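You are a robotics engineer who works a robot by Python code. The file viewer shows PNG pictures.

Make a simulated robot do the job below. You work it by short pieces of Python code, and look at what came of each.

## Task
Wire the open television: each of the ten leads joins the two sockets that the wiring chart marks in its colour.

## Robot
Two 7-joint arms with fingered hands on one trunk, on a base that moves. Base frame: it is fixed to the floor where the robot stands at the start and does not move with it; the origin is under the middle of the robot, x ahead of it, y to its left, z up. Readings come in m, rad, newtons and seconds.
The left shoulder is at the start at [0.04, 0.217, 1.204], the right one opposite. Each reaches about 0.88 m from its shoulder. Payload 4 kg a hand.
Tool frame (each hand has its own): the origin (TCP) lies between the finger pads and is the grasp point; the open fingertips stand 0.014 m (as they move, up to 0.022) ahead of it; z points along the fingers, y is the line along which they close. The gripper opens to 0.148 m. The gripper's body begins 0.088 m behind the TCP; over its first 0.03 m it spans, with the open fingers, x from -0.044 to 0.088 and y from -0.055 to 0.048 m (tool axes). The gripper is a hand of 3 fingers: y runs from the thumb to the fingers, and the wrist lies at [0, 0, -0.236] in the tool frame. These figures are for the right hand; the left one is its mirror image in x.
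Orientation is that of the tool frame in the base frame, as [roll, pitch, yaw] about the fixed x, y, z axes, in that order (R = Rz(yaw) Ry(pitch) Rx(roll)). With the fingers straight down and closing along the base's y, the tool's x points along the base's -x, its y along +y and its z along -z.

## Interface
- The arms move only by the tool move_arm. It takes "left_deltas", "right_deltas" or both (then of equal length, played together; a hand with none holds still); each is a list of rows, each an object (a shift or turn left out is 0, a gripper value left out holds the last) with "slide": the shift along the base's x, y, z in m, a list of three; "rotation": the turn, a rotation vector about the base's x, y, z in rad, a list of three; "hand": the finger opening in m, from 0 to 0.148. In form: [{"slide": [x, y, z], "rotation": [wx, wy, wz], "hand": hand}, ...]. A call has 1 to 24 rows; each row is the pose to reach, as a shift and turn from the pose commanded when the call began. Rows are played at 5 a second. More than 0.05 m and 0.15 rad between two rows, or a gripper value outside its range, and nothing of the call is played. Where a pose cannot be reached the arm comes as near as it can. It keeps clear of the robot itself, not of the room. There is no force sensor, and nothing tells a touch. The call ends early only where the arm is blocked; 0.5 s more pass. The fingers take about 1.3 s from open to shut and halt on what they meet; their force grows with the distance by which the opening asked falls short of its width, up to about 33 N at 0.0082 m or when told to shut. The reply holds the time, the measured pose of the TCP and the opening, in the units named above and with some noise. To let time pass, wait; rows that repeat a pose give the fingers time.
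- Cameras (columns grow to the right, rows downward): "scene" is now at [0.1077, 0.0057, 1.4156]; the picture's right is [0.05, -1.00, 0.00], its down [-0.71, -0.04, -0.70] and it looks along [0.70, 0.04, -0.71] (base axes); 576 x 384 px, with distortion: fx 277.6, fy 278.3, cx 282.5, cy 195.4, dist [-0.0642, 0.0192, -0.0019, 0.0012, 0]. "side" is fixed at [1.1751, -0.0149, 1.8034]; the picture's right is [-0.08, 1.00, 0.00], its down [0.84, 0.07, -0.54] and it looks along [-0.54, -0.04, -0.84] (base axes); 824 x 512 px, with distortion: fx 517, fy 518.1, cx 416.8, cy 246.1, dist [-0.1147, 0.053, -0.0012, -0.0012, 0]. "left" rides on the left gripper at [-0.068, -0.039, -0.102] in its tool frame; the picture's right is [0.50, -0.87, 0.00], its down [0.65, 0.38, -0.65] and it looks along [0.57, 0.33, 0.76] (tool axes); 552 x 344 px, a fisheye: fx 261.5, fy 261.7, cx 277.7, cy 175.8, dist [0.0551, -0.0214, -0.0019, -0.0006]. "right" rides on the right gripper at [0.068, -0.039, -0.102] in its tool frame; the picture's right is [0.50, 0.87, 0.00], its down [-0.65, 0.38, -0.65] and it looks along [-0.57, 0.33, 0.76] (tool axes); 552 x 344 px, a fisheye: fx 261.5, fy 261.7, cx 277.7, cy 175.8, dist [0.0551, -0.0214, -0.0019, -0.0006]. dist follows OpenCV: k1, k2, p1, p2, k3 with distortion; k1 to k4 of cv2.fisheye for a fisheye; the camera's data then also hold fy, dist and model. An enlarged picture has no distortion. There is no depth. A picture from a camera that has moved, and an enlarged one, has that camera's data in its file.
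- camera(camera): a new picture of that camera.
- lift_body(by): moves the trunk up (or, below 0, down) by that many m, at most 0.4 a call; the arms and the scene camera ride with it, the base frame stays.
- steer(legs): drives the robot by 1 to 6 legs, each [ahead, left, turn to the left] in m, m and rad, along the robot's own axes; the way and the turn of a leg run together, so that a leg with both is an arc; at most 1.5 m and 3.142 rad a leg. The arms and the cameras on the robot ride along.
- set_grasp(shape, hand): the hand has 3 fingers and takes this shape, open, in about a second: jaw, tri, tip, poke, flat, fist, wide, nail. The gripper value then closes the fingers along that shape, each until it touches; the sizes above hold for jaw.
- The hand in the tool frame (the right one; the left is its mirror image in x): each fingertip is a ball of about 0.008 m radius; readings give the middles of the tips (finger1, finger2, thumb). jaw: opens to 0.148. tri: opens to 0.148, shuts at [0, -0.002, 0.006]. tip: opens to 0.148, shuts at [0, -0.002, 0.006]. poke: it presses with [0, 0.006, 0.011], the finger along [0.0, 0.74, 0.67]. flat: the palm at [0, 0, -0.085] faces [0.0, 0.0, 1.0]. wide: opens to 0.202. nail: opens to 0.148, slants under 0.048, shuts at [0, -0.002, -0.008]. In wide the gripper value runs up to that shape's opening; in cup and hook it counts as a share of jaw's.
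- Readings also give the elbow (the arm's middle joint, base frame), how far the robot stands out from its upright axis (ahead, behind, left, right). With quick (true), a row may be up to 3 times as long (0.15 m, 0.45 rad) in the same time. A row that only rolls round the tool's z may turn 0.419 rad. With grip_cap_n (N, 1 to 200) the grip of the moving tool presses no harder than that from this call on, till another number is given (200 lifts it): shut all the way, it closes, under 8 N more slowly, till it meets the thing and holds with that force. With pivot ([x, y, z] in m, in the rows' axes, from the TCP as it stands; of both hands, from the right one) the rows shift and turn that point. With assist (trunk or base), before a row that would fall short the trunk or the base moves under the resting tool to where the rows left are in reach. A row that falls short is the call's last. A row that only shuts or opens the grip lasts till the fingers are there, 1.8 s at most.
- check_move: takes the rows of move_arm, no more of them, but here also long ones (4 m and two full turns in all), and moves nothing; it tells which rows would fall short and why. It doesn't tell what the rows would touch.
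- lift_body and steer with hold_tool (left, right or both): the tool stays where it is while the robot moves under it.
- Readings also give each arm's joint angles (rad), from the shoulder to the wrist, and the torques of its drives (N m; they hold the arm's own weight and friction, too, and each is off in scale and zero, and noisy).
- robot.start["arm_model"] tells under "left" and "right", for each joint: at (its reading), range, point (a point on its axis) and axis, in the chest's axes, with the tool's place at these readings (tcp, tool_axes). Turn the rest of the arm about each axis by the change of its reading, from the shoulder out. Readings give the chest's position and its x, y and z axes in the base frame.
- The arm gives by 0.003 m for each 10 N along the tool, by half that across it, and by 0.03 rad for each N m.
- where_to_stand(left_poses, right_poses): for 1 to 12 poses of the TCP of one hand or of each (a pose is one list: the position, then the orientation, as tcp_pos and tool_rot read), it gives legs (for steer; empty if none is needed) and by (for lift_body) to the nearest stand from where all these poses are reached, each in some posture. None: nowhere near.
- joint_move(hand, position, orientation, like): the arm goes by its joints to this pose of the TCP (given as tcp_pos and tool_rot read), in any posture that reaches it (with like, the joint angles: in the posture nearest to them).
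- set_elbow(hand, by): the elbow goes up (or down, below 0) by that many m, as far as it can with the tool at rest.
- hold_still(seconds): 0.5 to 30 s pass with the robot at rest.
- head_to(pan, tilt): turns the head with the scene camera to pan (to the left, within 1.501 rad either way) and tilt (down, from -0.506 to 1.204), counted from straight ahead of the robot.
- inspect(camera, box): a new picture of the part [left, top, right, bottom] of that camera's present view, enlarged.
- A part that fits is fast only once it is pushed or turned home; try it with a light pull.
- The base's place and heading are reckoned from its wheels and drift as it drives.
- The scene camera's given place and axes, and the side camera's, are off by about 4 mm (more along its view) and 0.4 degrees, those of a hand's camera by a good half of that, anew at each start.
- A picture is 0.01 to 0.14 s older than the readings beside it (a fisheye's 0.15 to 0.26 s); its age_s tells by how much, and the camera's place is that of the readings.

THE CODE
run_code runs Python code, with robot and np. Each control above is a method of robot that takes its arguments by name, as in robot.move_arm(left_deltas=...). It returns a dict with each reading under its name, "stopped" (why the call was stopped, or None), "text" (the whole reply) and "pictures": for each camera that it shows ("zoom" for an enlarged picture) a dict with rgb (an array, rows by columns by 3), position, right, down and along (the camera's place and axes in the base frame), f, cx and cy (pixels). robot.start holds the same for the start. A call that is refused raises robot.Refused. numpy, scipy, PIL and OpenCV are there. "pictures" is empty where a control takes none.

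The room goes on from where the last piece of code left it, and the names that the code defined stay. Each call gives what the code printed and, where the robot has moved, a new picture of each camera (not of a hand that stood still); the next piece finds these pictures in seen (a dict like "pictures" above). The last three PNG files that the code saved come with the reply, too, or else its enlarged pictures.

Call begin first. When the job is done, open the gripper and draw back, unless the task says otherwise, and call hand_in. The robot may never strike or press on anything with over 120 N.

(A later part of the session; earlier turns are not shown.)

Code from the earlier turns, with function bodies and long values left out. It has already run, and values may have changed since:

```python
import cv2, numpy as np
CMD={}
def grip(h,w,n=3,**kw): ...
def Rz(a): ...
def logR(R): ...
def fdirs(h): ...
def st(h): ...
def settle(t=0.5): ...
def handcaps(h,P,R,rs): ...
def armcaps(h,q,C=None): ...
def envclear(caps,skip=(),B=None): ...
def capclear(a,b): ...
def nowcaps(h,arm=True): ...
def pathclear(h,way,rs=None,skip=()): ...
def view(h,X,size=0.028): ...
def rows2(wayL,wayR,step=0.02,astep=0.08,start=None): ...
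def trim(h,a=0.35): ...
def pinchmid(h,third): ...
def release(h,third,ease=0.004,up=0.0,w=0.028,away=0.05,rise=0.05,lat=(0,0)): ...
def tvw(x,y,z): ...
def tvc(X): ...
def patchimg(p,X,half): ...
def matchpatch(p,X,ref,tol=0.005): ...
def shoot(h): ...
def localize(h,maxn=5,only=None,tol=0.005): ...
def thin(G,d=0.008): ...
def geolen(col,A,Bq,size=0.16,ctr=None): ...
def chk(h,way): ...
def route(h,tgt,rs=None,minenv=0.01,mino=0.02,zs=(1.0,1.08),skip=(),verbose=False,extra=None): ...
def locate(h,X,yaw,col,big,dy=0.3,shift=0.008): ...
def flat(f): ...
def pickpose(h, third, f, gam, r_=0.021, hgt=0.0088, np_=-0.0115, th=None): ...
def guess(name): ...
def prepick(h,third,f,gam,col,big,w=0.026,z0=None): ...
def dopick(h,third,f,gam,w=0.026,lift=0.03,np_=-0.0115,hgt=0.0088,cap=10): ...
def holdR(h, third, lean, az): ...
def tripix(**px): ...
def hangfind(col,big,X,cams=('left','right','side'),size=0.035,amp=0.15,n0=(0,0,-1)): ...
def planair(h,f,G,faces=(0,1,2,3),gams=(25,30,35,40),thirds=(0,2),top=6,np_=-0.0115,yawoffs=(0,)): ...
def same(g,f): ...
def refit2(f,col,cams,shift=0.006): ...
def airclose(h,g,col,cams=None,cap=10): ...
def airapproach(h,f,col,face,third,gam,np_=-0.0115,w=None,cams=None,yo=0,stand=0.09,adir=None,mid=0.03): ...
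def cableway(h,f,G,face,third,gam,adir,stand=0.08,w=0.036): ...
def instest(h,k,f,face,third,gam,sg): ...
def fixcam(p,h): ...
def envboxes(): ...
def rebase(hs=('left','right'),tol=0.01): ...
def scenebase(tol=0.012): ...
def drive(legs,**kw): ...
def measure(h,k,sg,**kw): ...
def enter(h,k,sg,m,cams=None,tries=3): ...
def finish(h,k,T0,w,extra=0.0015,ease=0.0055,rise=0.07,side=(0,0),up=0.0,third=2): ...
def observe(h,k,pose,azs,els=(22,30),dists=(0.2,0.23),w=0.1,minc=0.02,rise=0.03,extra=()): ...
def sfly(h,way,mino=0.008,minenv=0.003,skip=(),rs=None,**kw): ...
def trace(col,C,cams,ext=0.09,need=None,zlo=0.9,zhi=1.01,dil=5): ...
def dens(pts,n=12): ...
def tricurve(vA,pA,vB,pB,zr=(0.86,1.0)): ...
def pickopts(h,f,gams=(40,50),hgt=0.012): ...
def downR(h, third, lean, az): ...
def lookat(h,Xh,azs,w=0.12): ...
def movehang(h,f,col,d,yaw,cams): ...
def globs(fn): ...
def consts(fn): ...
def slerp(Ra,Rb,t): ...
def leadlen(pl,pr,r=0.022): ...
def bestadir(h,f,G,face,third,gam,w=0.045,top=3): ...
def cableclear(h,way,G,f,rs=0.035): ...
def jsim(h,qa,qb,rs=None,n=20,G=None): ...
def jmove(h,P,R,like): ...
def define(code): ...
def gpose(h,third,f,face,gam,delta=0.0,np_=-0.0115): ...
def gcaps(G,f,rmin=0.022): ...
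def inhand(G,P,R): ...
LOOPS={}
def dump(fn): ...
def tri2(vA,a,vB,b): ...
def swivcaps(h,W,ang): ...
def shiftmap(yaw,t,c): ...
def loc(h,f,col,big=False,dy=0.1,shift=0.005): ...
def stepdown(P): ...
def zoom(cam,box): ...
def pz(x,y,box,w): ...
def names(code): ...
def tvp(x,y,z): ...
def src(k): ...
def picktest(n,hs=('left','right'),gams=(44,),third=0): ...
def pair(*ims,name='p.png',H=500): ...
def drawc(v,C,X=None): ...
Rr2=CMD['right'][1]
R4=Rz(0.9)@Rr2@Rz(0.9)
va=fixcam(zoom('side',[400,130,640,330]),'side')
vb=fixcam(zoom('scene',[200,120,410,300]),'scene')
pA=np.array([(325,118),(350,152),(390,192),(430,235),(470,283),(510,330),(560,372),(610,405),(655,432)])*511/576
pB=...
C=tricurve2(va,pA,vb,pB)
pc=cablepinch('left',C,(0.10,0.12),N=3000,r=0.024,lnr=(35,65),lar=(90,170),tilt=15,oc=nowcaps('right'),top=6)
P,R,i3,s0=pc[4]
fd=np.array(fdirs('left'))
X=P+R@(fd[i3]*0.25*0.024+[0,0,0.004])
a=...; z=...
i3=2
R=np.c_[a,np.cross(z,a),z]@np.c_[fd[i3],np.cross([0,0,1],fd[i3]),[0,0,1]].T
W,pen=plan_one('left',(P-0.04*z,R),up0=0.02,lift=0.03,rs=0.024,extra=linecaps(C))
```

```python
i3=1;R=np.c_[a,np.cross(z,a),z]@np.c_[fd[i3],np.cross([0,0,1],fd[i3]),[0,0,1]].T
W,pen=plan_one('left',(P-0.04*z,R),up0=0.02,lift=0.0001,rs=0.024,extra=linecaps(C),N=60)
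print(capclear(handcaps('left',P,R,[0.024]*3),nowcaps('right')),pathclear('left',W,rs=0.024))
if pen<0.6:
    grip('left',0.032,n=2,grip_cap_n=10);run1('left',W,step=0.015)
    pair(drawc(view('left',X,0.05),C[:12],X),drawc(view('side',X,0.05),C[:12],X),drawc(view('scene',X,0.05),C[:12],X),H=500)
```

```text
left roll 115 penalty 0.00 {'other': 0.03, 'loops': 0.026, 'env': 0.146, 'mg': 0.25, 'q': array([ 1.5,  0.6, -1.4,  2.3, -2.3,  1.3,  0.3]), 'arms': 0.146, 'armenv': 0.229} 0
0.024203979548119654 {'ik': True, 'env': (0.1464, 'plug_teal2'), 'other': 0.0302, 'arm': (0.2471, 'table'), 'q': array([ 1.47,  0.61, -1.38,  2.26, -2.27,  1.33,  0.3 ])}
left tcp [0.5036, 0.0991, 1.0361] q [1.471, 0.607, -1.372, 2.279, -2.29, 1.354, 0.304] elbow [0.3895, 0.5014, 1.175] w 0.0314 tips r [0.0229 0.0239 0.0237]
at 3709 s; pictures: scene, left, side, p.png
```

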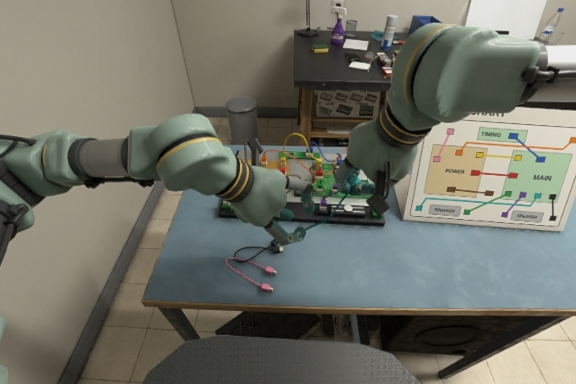

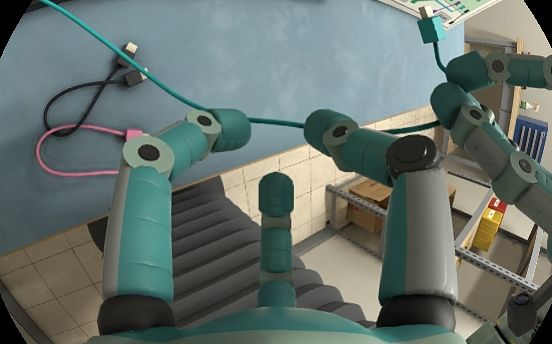

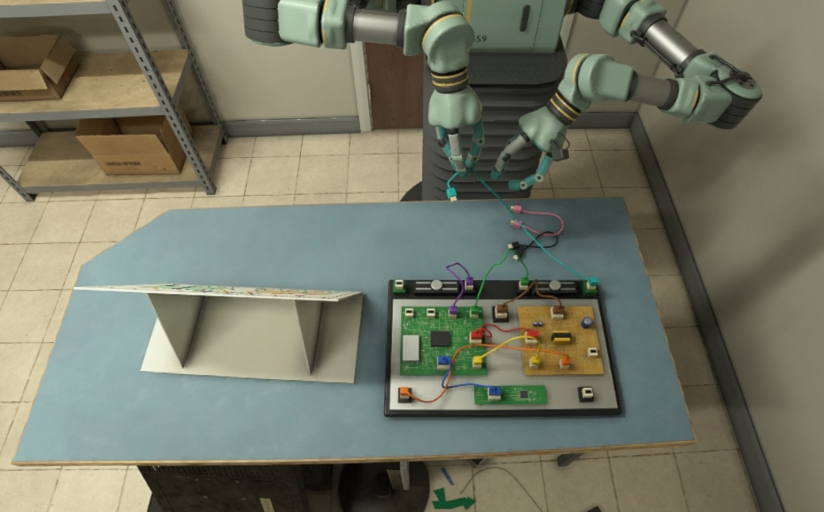

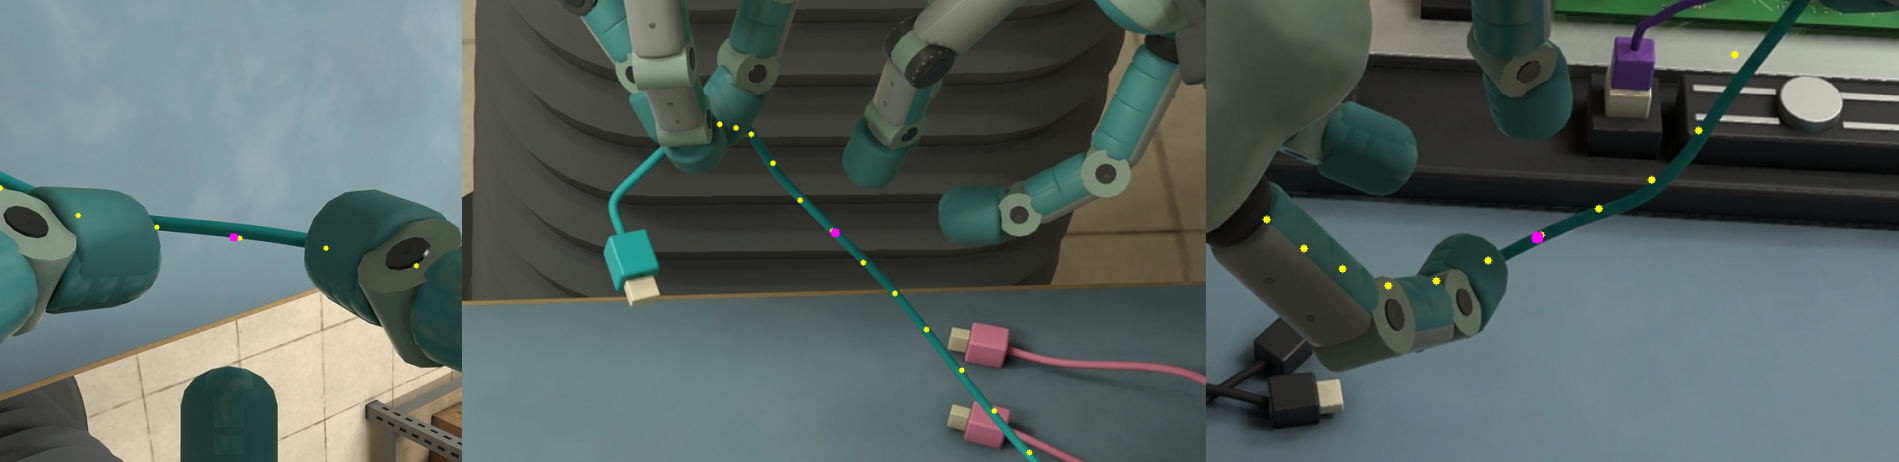

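```python
run1('left',[(P+0.001*z,R)],step=0.005)
a_=view('left',X,0.04)['rgb']
print(grip('left',0.0,n=4,grip_cap_n=12));settle(0.5);st('left')
pair(a_,view('left',X,0.04)['rgb'],view('side',X,0.04)['rgb'],H=500)
```

```text
left tcp [0.5159, 0.0765, 1.0056] q [1.408, 0.541, -1.412, 2.21, -2.37, 1.321, 0.312] elbow [0.4018, 0.4832, 1.153] w 0.0314 tips r [0.0229 0.0239 0.0237]
(0.0001, array([[-0.0077,  0.0042,  0.0092],
       [ 0.0062,  0.0041,  0.0075],
       [ 0.0008, -0.0081,  0.007 ]]))
left tcp [0.516, 0.0765, 1.0057] q [1.408, 0.541, -1.412, 2.21, -2.37, 1.321, 0.312] elbow [0.4018, 0.4832, 1.153] w 0.0001 tips r [0.0081 0.0074 0.0081]
at 3719 s; pictures: scene, left, side, p.png
```

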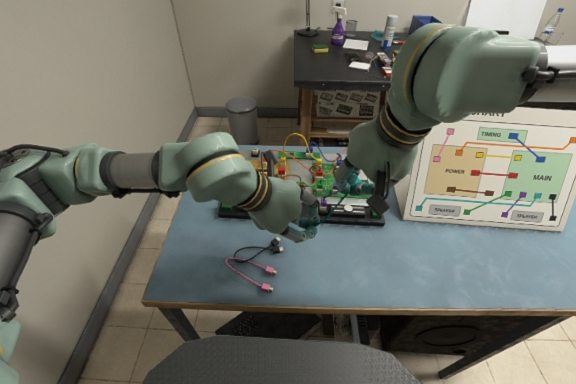

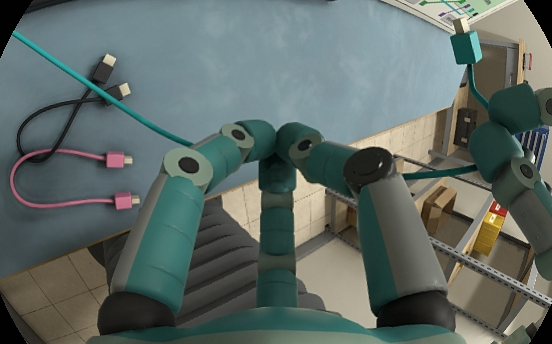

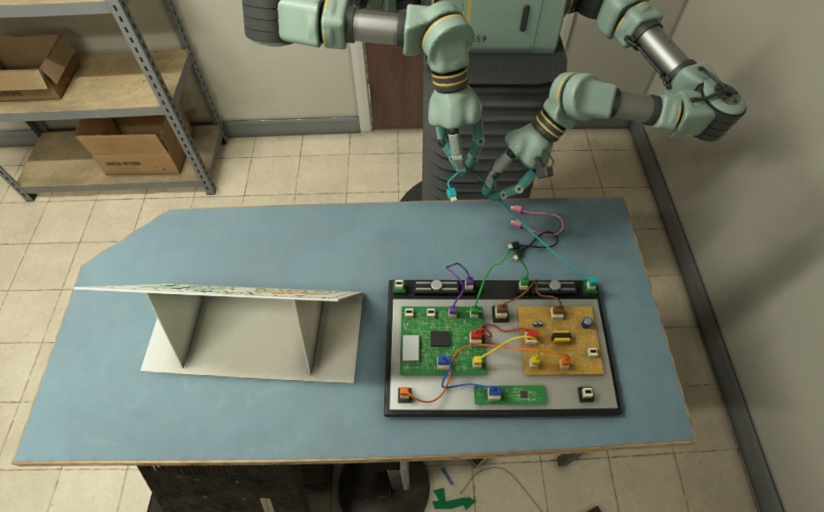

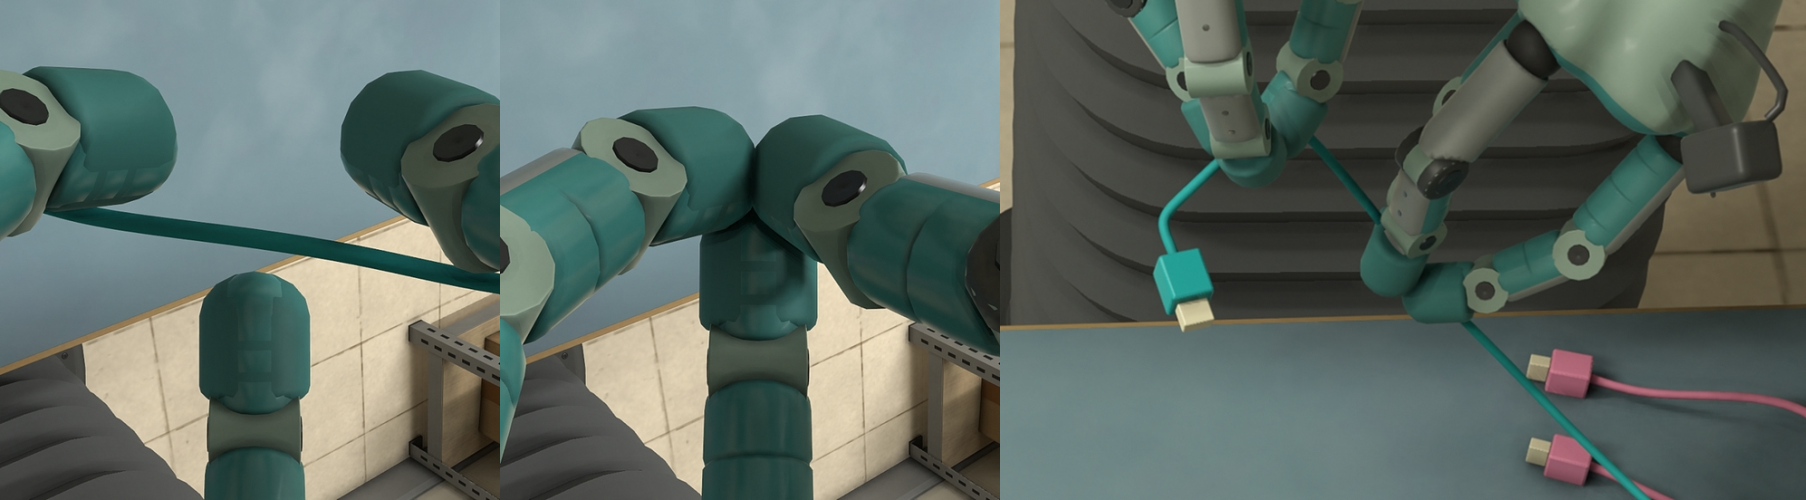

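```python
Pl,Rl=CMD['left'];Pr,Rr=CMD['right']
dist=np.cross(Rl[:,2],Rl@fd[1]);dist*=np.sign(dist[2]);print('distal',dist.round(2))
ax=np.cross(Rl[:,2],[0,0,1.]);ax/=np.linalg.norm(ax)
Rl2=cv2.Rodrigues(ax*np.radians(15))[0]@Rl@Rz(np.radians(100))
print(Rl2[:,2].round(2),(Rl2@Rl.T@dist).round(2))
W={'left':[(tvp(-140,10,1045),slerp(Rl,Rl2,0.4)),(tvp(-105,55,1085),Rl2)],'right':[(tvp(-160,-70,1075),Rr),(tvp(-150,-25,1040),Rr)]}
rows=rows2(W['left'],W['right'],step=0.01,astep=0.1);print([int(np.linalg.norm(r['left'][0]-r['right'][0])*1000) for r in rows])
print({k:v for k,v in ev(rows).items()})
```

```text
distal [ 0.01 -0.82  0.58]
[ 0.41 -0.7  -0.58] [-0.88 -0.14 -0.45]
[107, 102, 98, 94, 91, 89, 88, 87, 86, 85, 84, 85, 86, 87, 89, 91, 94, 98, 102]
{'env': (0.1445, 'table'), 'hands': 0.0186, 'dist': 0, 'arm': (0.2282, 'table'), 'body': 0.115, 'ikleft': True, 'qleft': array([ 1.73,  0.84, -1.71,  2.14, -1.9 ,  0.66, -1.51]), 'ikright': True, 'qright': array([ 1.88,  0.48, -1.73,  2.19,  1.87, -1.52,  1.32]), 'L': 0.0, 'th': 0, 'loops': 0.099}
at 3719 s; pictures: none, as the robot has not moved
```

```python
print(run2([W],step=0.006,astep=0.07));settle(1)
pair(zrgb('side',[420,110,660,310]),zrgb('left',[100,30,450,300]),H=560)
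```

```text
{'env': (0.1431, 'table'), 'hands': 0.0185, 'dist': 0, 'arm': (0.2264, 'table'), 'body': 0.115, 'ikleft': True, 'ikright': True, 'L': 0.0, 'th': 0, 'loops': 0.098}
left tcp [0.5592, 0.1502, 1.0851] q [1.744, 0.841, -1.7, 2.161, -1.913, 0.668, -1.491] elbow [0.3309, 0.564, 1.2391] w 0.0001 tips r [0.0077 0.0074 0.0078]
right tcp [0.5186, 0.0658, 1.0409] q [1.894, 0.489, -1.719, 2.204, 1.892, -1.532, 1.337] elbow [0.4696, -0.2564, 1.2987] w 0.0001 tips r [0.0067 0.0083 0.0035]
True
at 3727 s; pictures: scene, right, left, side, p.png
```

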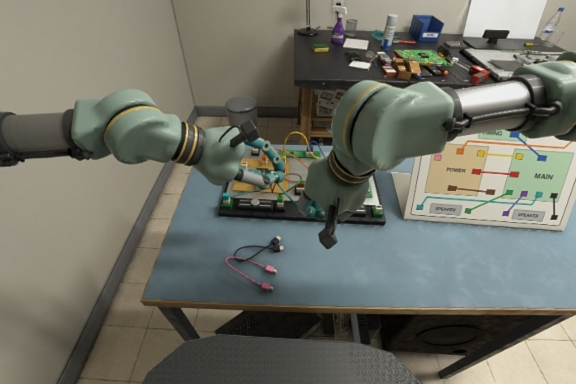

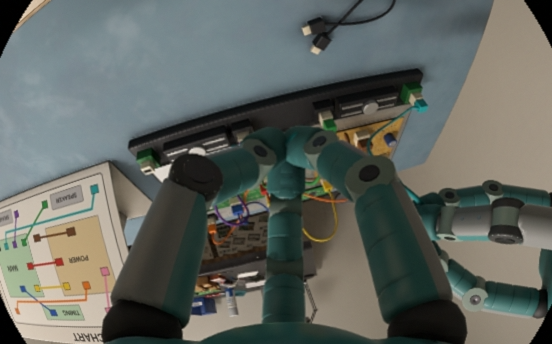

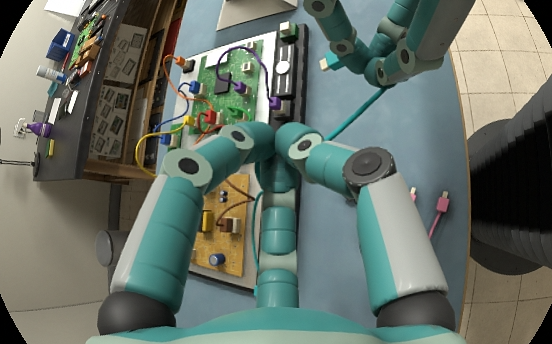

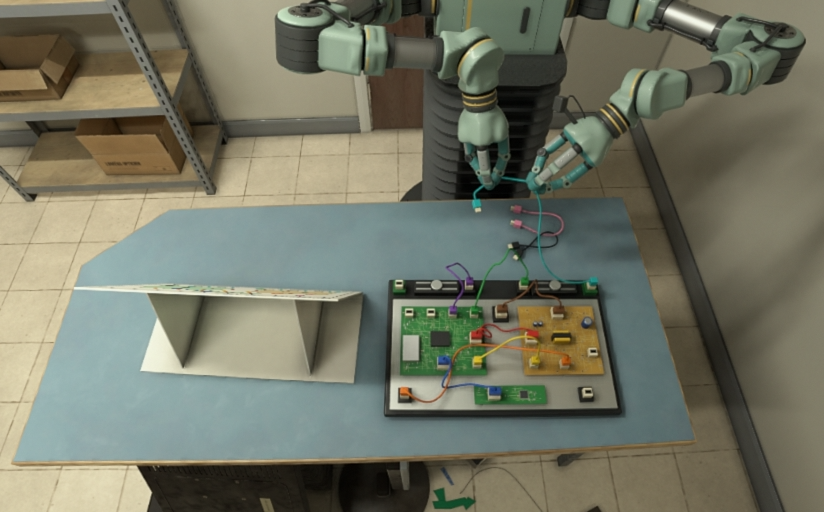

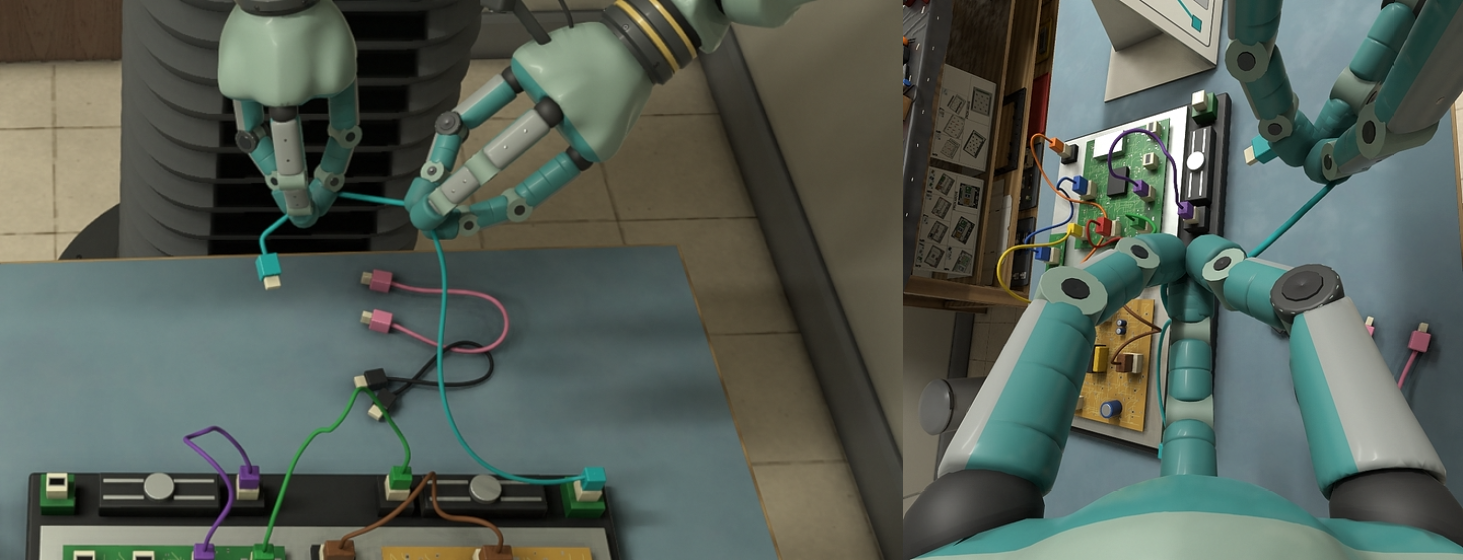

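```python
Pr,Rr=CMD['right']
W=[(Pr+np.array([0.005,0.012,-0.03]),Rr)];print(pathclear('right',W))
run1('right',W,step=0.005)
grip('right',0.04,n=4,grip_cap_n=10);settle(1.0)
Pr,Rr=CMD['right']
W=[(Pr+np.array([-0.005,-0.04,0.03]),Rr),(Pr+np.array([0.0,-0.13,0.04]),Rr)];print(pathclear('right',W))
run1('right',W,step=0.008);settle(3)
pair(zrgb('side',[420,130,660,330]),zrgb('scene',[200,120,410,300]),H=560)
```

```text
{'ik': True, 'env': (0.1448, 'table'), 'other': 0.0413, 'arm': (0.2943, 'chartbk'), 'q': array([ 1.82,  0.45, -1.74,  2.17,  1.8 , -1.52,  1.34])}
right tcp [0.5254, 0.0772, 1.0095] q [1.824, 0.45, -1.747, 2.182, 1.796, -1.518, 1.356] elbow [0.4791, -0.2388, 1.2755] w 0.0001 tips r [0.0083 0.0083 0.0035]
{'ik': True, 'env': (0.151, 'table'), 'other': 0.0459, 'arm': (0.3089, 'chartbk'), 'q': array([ 1.91,  0.85, -1.71,  2.3 ,  1.96, -1.55,  1.06])}
right tcp [0.5258, -0.0527, 1.05] q [1.923, 0.853, -1.723, 2.309, 1.953, -1.545, 1.066] elbow [0.405, -0.373, 1.2853] w 0.0417 tips r [0.029  0.0288 0.0275]
at 3757 s; pictures: scene, right, side, p.png
```

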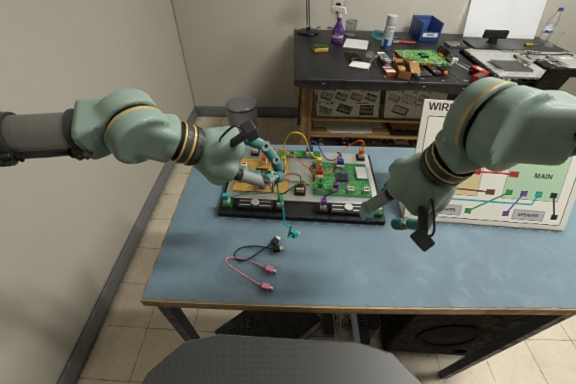

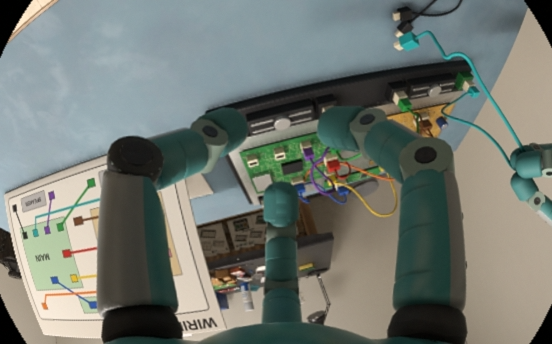

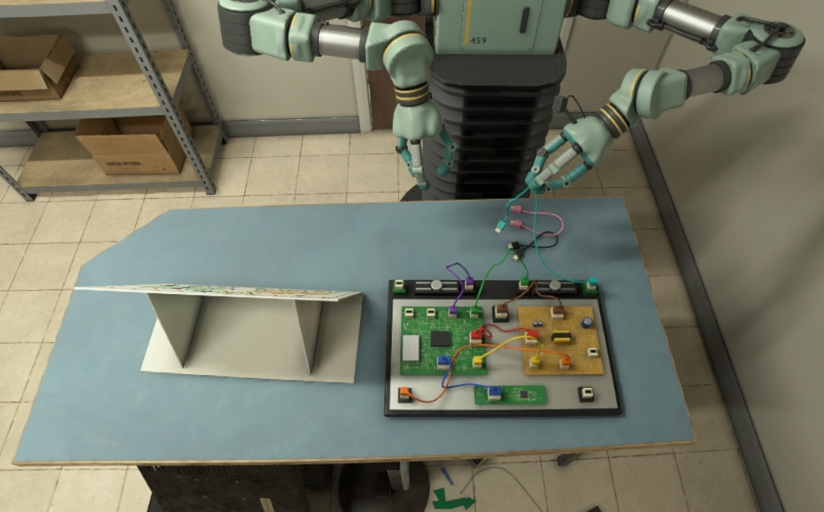

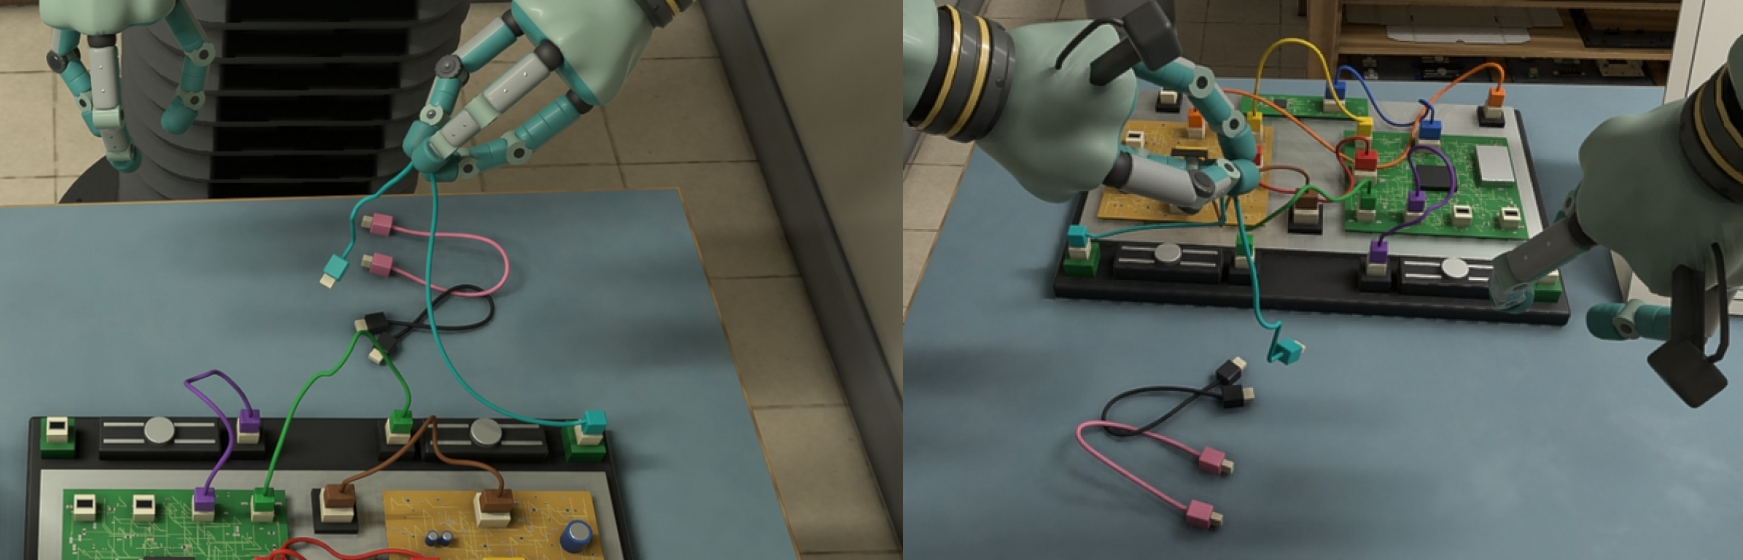

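```python
X0=tripix(side=(500.5,225.5),scene=(295,234))
ff=hangfind('teal',False,X0,cams=('right','side','scene'),amp=0.6,n0=(0.75,-0.35,-0.5))
print(ff['R'].round(2))
vr=view('right',ff['P']+np.array([0,0,0.06]),0.085);vs=view('scene',ff['P']+np.array([0,0,0.06]),0.085)
pair(vr['rgb'],vs['rgb'],H=552)
```

```text
tri [0.5447 0.1057 0.9242] [1.2 1.2]
P [0.5502 0.1039 0.9206] n [ 0.7292 -0.4841 -0.4836] w [ 0.5286  0.8473 -0.0512] inl 187/268 rms 0.053 [ 0.0995  0.4422  0.2915 -0.0097  0.4     0.1083 -0.091  -0.8428 -0.3975]
[[-0.43  0.53  0.73]
 [ 0.22  0.85 -0.48]
 [-0.87 -0.05 -0.48]]
at 3757 s; pictures: ov.png, p.png
```

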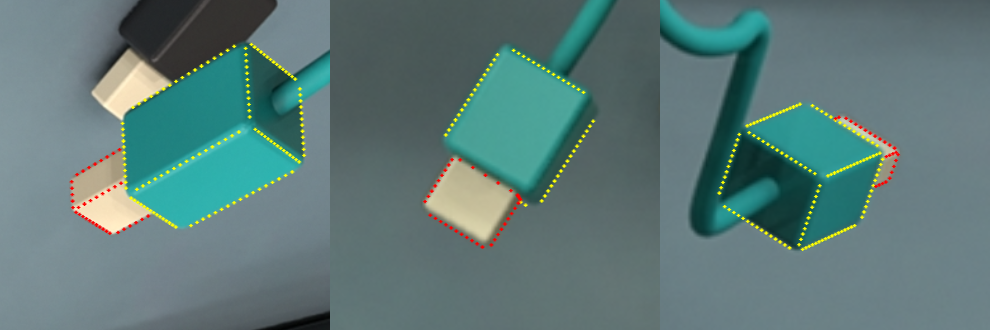

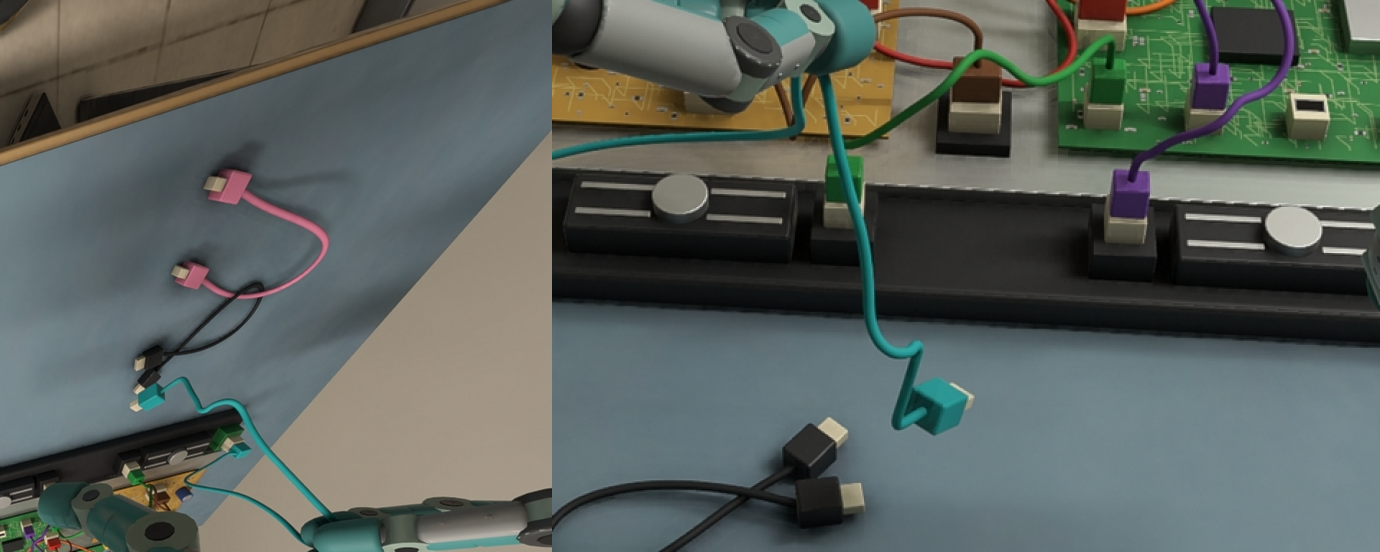

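```python
Pl,Rl=CMD['left'];dtool=Rl.T@np.array([-0.88,-0.14,-0.45]);dtool/=np.linalg.norm(dtool)
def hangaz(R):
    d=R@dtool;k=np.cross(d,[0,0,-1.]);ang=np.arccos(-d[2]);m=cv2.Rodrigues(k/np.linalg.norm(k)*ang)[0]@R[:,2];return np.degrees(np.arctan2(m[1],m[0]))
print(hangaz(Rl))
rng=np.random.default_rng(0);res=[];T=tvp(-85,75,1110)
for i in range(4000):
    la=np.radians(rng.uniform(40,200));ln=np.radians(rng.uniform(5,60));z=-np.array([np.cos(la)*np.sin(ln),np.sin(la)*np.sin(ln),np.cos(ln)])
    x=np.cross([0,0,1],z);x/=np.linalg.norm(x);R=np.c_[x,np.cross(z,x),z]@Rz(rng.uniform(0,6.283));d=R@dtool
    if not 50<hangaz(R)<70 or d[2]>0.15: continue
    res.append((np.linalg.norm(logR(R@Rl.T)),R,np.degrees(la),np.degrees(ln),d))
res.sort(key=lambda x:x[0]);HO=[]
for x in res[:60]:
    q=armok('left',[(T,x[1])])
    if q is not None and margin('left',q)>0.15: print('rot %.0f la %.0f ln %.0f'%(np.degrees(x[0]),x[2],x[3]),x[4].round(2),round(hangaz(x[1])),q.round(1));HO.append(x[1])
    if len(HO)>7: break
```

```text
-40.163349748712875
rot 75 la 161 ln 7 [-0.55 -0.84 -0.03] 50 [ 2.1  0.3 -1.9  1.6 -1.7  1.6 -1. ]
rot 76 la 189 ln 8 [-0.52 -0.85 -0.1 ] 52 [ 2.1  0.3 -1.9  1.6 -1.7  1.7 -1. ]
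rot 76 la 191 ln 6 [-0.55 -0.83 -0.08] 52 [ 2.1  0.3 -1.9  1.6 -1.7  1.7 -1. ]
rot 77 la 87 ln 7 [-0.55 -0.83  0.11] 53 [ 2.1  0.4 -1.9  1.5 -1.5  1.7 -1.2]
rot 77 la 128 ln 17 [-0.42 -0.9   0.13] 50 [ 2.   0.5 -1.7  1.7 -1.7  1.5 -0.8]
rot 77 la 192 ln 12 [-0.45 -0.88 -0.13] 54 [ 2.1  0.3 -1.8  1.7 -1.8  1.7 -0.8]
rot 78 la 90 ln 9 [-0.53 -0.84  0.13] 53 [ 2.   0.4 -1.9  1.5 -1.5  1.6 -1.1]
rot 78 la 200 ln 19 [-0.37 -0.9  -0.23] 54 [ 2.1  0.3 -1.8  1.8 -2.   1.7 -0.7]
at 3757 s; pictures: none, as the robot has not moved
```

```python
T=tvp(-105,75,1105);W=[(T,HO[7])]
print(pathclear('left',W),lclear('left',W));run1('left',W,step=0.005,astep=0.04);settle(3)
pair(zrgb('side',[420,130,660,330]),zrgb('scene',[200,120,410,300]),H=560)
```

```text
{'ik': True, 'env': (0.1772, 'plug_green2'), 'other': 0.1228, 'arm': (0.3196, 'plug_teal2'), 'q': array([ 2.08,  0.33, -1.8 ,  1.87, -1.98,  1.73, -0.6 ])} 0.118
left tcp [0.5573, 0.1697, 1.1055] q [2.082, 0.328, -1.796, 1.892, -1.993, 1.737, -0.572] elbow [0.399, 0.4084, 1.3664] w 0.0001 tips r [0.0059 0.0101 0.0083]
at 3789 s; pictures: scene, left, side, p.png
```

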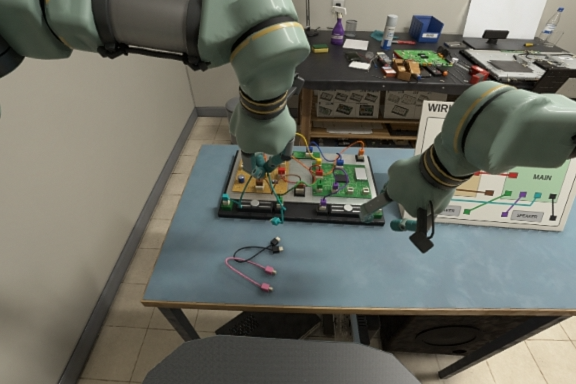

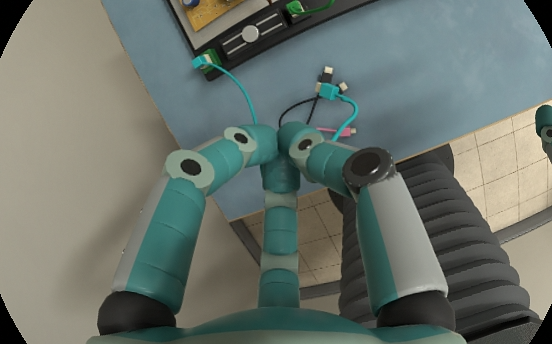

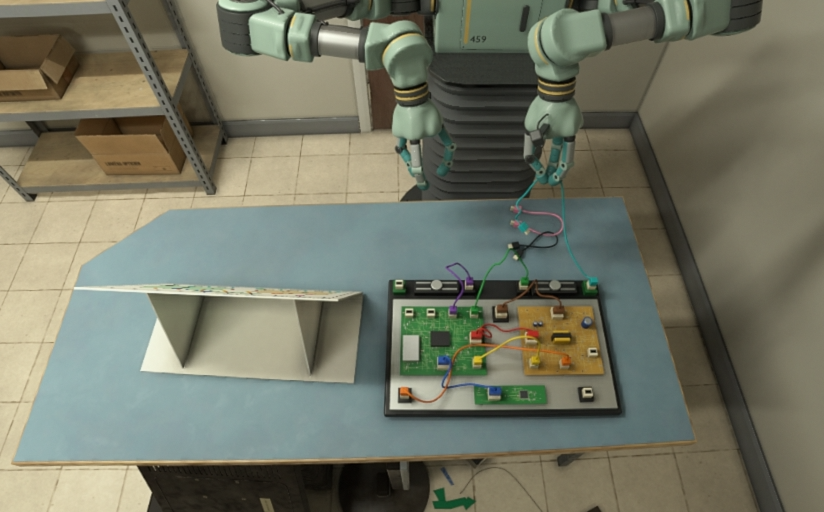

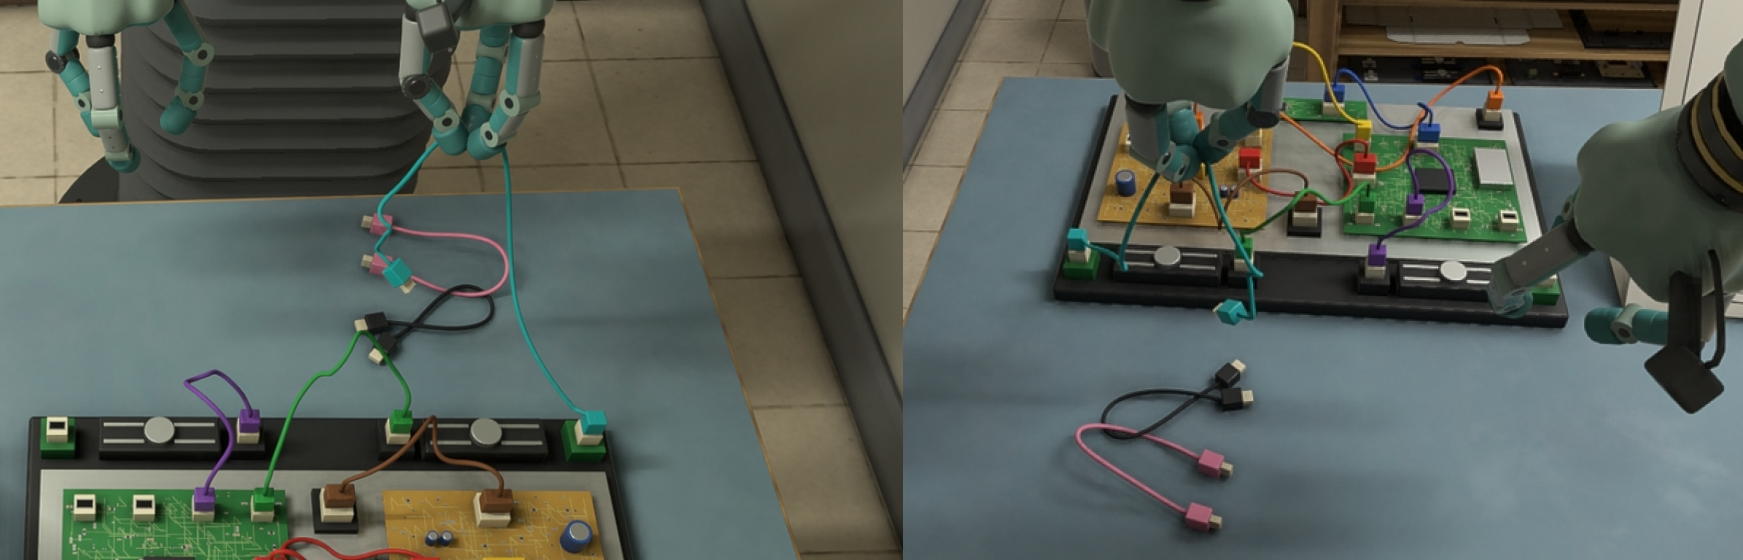

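```python
X0=tripix(side=(524,229),scene=(276.5,220))
ff=hangfind('teal',False,X0,cams=('left','right','side','scene'),amp=0.5,n0=(0.55,0.65,-0.5))
print(ff['R'].round(2))
vl=view('left',ff['P']+np.array([0,-0.01,0.04]),0.06);vr=view('right',ff['P']+np.array([0,0,0.05]),0.075);vs=view('side',ff['P']+np.array([0,0,0.06]),0.075)
pair(vl['rgb'],vr['rgb'],vs['rgb'],H=511)
```

```text
tri [0.5646 0.1496 0.9448] [2.2 2.2]
P [0.5637 0.1541 0.9417] n [ 0.5077  0.6935 -0.5111] w [-0.8221  0.5674 -0.0468] inl 205/328 rms 0.049 [-0.1728 -1.8353 -0.4586 -0.2029  0.086   0.5965  0.4195  1.6563 -0.2417 -0.0428  0.0932  0.1049]
[[-0.26 -0.82  0.51]
 [-0.44  0.57  0.69]
 [-0.86 -0.05 -0.51]]
at 3789 s; pictures: ov.png, p.png
```

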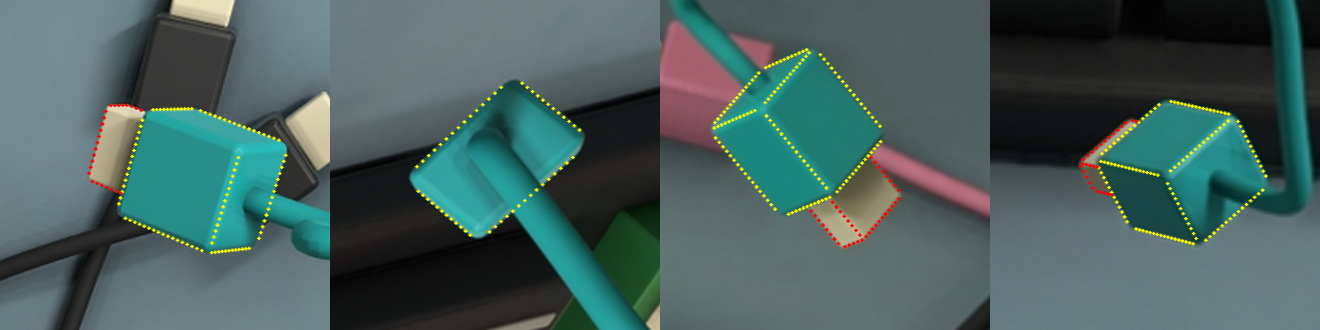

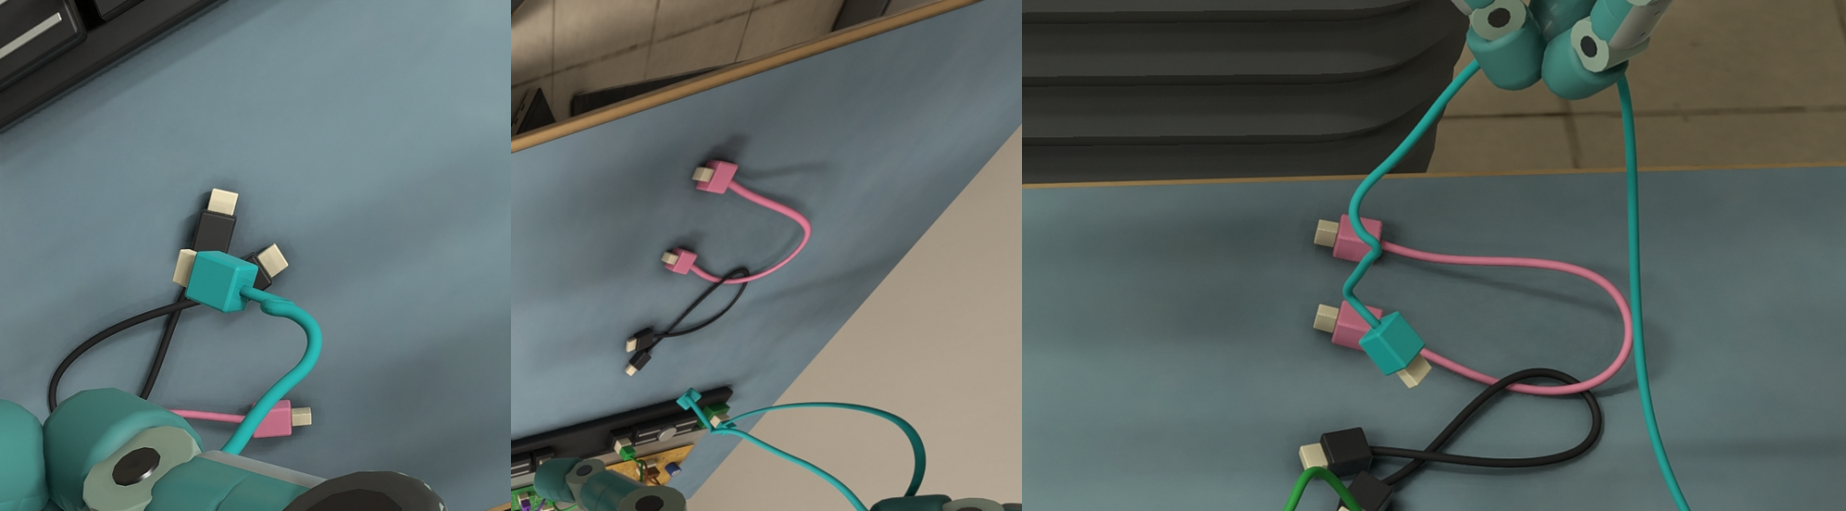

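```python
pA=np.array([(245,292),(268,303),(285,308),(308,320),(314,345),(295,380),(262,415),(235,448)])*552/511
pB=np.array([(1375,325),(1350,293),(1358,270),(1376,250),(1358,225),(1356,195),(1400,150),(1440,105),(1478,63)])-[1022,0]
G=tricurve2(vl,pA,vs,pB);print(((G-ff['P'])@ff['R']*1000).round().tolist())
b=ff['P']-0.016*ff['R'][:,2];k1=b-0.017*ff['R'][:,2]
G=np.vstack([b,k1,G[2:],CMD['left'][0]]);G=np.vstack([np.linspace(G[i],G[i+1],3)[:-1] for i in range(len(G)-1)])
gtable('right',ff,G,gams=(10,14,18,22),thirds=(0,),faces=(1,3))
for face in (1,3):
  for third in (0,2):
    d=mkd('right',ff,G,face,third,14);P,R=d['pose']
    if (R@fdirs('right')[third])[2]<0:
        S=[q for q in iksols('right',P,R,False) if q[5]<0];print(face,third,envclear(handcaps('right',P,R,[0.028]*3)),[(q.round(1),envclear(armcaps('right',q))) for q in S[:3]])
```

```text
length 0.169 [(-108, 49, 948), (-111, 40, 968), (-107, 41, 990), (-108, 34, 1010), (-120, 35, 1006), (-126, 41, 1006), (-127, 48, 1020), (-124, 53, 1042), (-118, 53, 1063), (-111, 53, 1085)]
[[1.0, 0.0, -16.0], [-11.0, -3.0, -33.0], [-32.0, -7.0, -42.0], [-45.0, -11.0, -57.0], [-39.0, -2.0, -61.0], [-40.0, 7.0, -60.0], [-54.0, 12.0, -63.0], [-76.0, 12.0, -70.0], [-96.0, 6.0, -77.0], [-117.0, -1.0, -85.0]]
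face 1 third 0 az   57   g10 cab -1.1 oth 51.2 gap 2  g14 cab -1.0 oth 46.9 gap 1  g18 cab -0.7 oth 38.0 gap 1  g22 cab -1.5 oth 29.2 gap 1
face 3 third 0 az -107   g10 cab 17.3 oth 112.1 gap 0  g14 cab 17.0 oth 115.4 gap 0  g18 cab 16.8 oth 118.9 gap 0  g22 cab 16.6 oth 121.2 gap 0
3 0 (0.0384, 'table') [(array([ 1.3,  0.6, -1.9,  2.2, -0.1, -0.9, -0.3]), (0.1053, 'table')), (array([ 0.1, -0. , -0.3,  2.2,  1. , -1.4, -2.2]), (0.072, 'table')), (array([ 0.8,  0.6, -1.3,  2.2,  0.3, -0.8, -1. ]), (0.0762, 'table'))]
3 2 (0.0384, 'table') [(array([ 1.3,  0.6, -2. ,  2.2, -0.1, -0.9,  1.9]), (0.1053, 'table')), (array([ 0.7,  0.6, -1.2,  2.2,  0.3, -0.8,  1. ]), (0.0714, 'table')), (array([ 0.4,  0.4, -0.7,  2.2,  0.7, -1. ,  0.4]), (0.0716, 'table'))]
at 3789 s; pictures: none, as the robot has not moved
```

```python
d=mkd('right',ff,G,3,0,16);P,R=d['pose'];gd=gapdir('right',0)
d['so']=(P+R@(-0.012*gd+np.array([0,0,-0.075])),R);d['pre']=-0.008*gd+np.array([0,0,-0.018])
way=[d['so'],(P+R@d['pre'],R),(P,R)]
print([round(capclear(handcaps('right',d['so'][0]+(way[1][0]-d['so'][0])*t,R,[0.028]*3),linecaps(G)+plugcaps(ff)),4) for t in np.linspace(0,1,6)],envclear(handcaps('right',*d['so'],[0.028]*3)))
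W,pen=plan_one('right',d['so'],up0=0,lift=0.03,rs=0.028,extra=linecaps(G)+plugcaps(ff))
print(pathclear('right',W+way[1:],rs=0.028),chk('right',W+way[1:]))
```

```text
[0.0501, 0.0399, 0.0305, 0.0223, 0.0165, 0.0127] (0.0437, 'table')
right roll -116 penalty 0.20 {'other': 0.086, 'loops': 0.037, 'env': 0.044, 'mg': 0.09, 'q': array([ 0.9,  0.9, -1.6,  2.4, -0.1, -0.8, -0.6]), 'arms': 0.146, 'armenv': 0.127} 199
{'ik': True, 'env': (0.0331, 'table'), 'other': 0.0858, 'arm': (0.0945, 'table'), 'q': array([ 0.99,  0.67, -1.59,  2.16, -0.03, -0.78, -0.61])} every row is in reach
at 3789 s; pictures: scene, side
```

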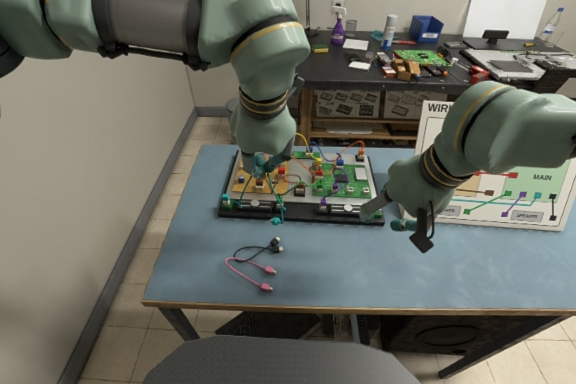

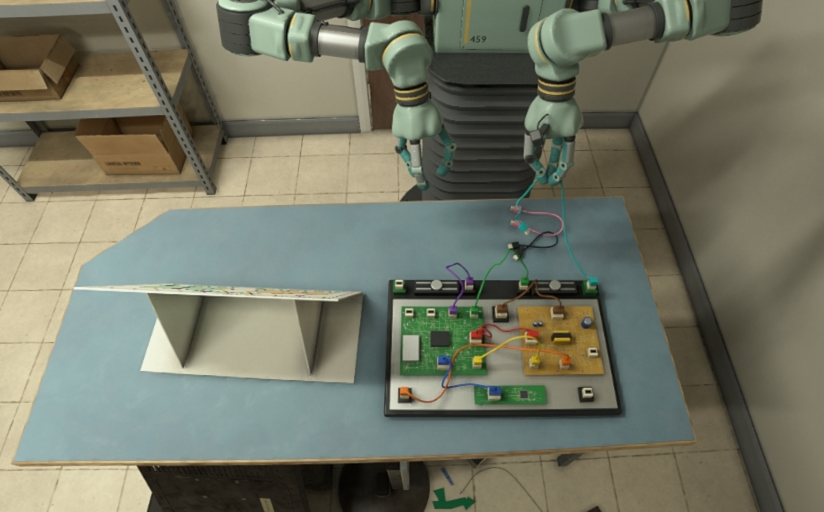

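```python
grip('right',0.04,n=2,grip_cap_n=10)
if run1('right',W,step=0.012):
    trim('right')
    g2=homein('right',ff,'teal',0,3,np.radians(16),0,('right','side','left'),pre=tuple(d['pre']))
    if g2 is not None: print(pincherr('right',0,g2,3,np.radians(16),0)[0]*1000)
```

```text
right tcp [0.5094, 0.0773, 0.949] q [0.894, 0.876, -1.55, 2.375, -0.086, -0.787, -0.642] elbow [0.3587, -0.3844, 1.0411] w 0.0417 tips r [0.029  0.0288 0.0275]
P [0.5633 0.155  0.9408] n [ 0.5     0.6956 -0.5158] w [-0.8293  0.5562 -0.0538] inl 218/289 rms 0.037 [ 0.2 -0.  -0.  -0.   1.7  0.1 -0.2 -1.7 -0.1]
P [0.5632 0.1553 0.9407] n [ 0.4982  0.6977 -0.5148] w [-0.83    0.5555 -0.0504] inl 224/288 rms 0.044 [-0.   0.4 -0.2  0.1  1.6  0.2 -0.1 -1.9 -0. ]
err tool mm [ 0.2  0.5 -0.3] rot 0.2
[-0.5185 -0.2054 -0.3876]
at 3817 s; pictures: scene, right, side, ov.png
```

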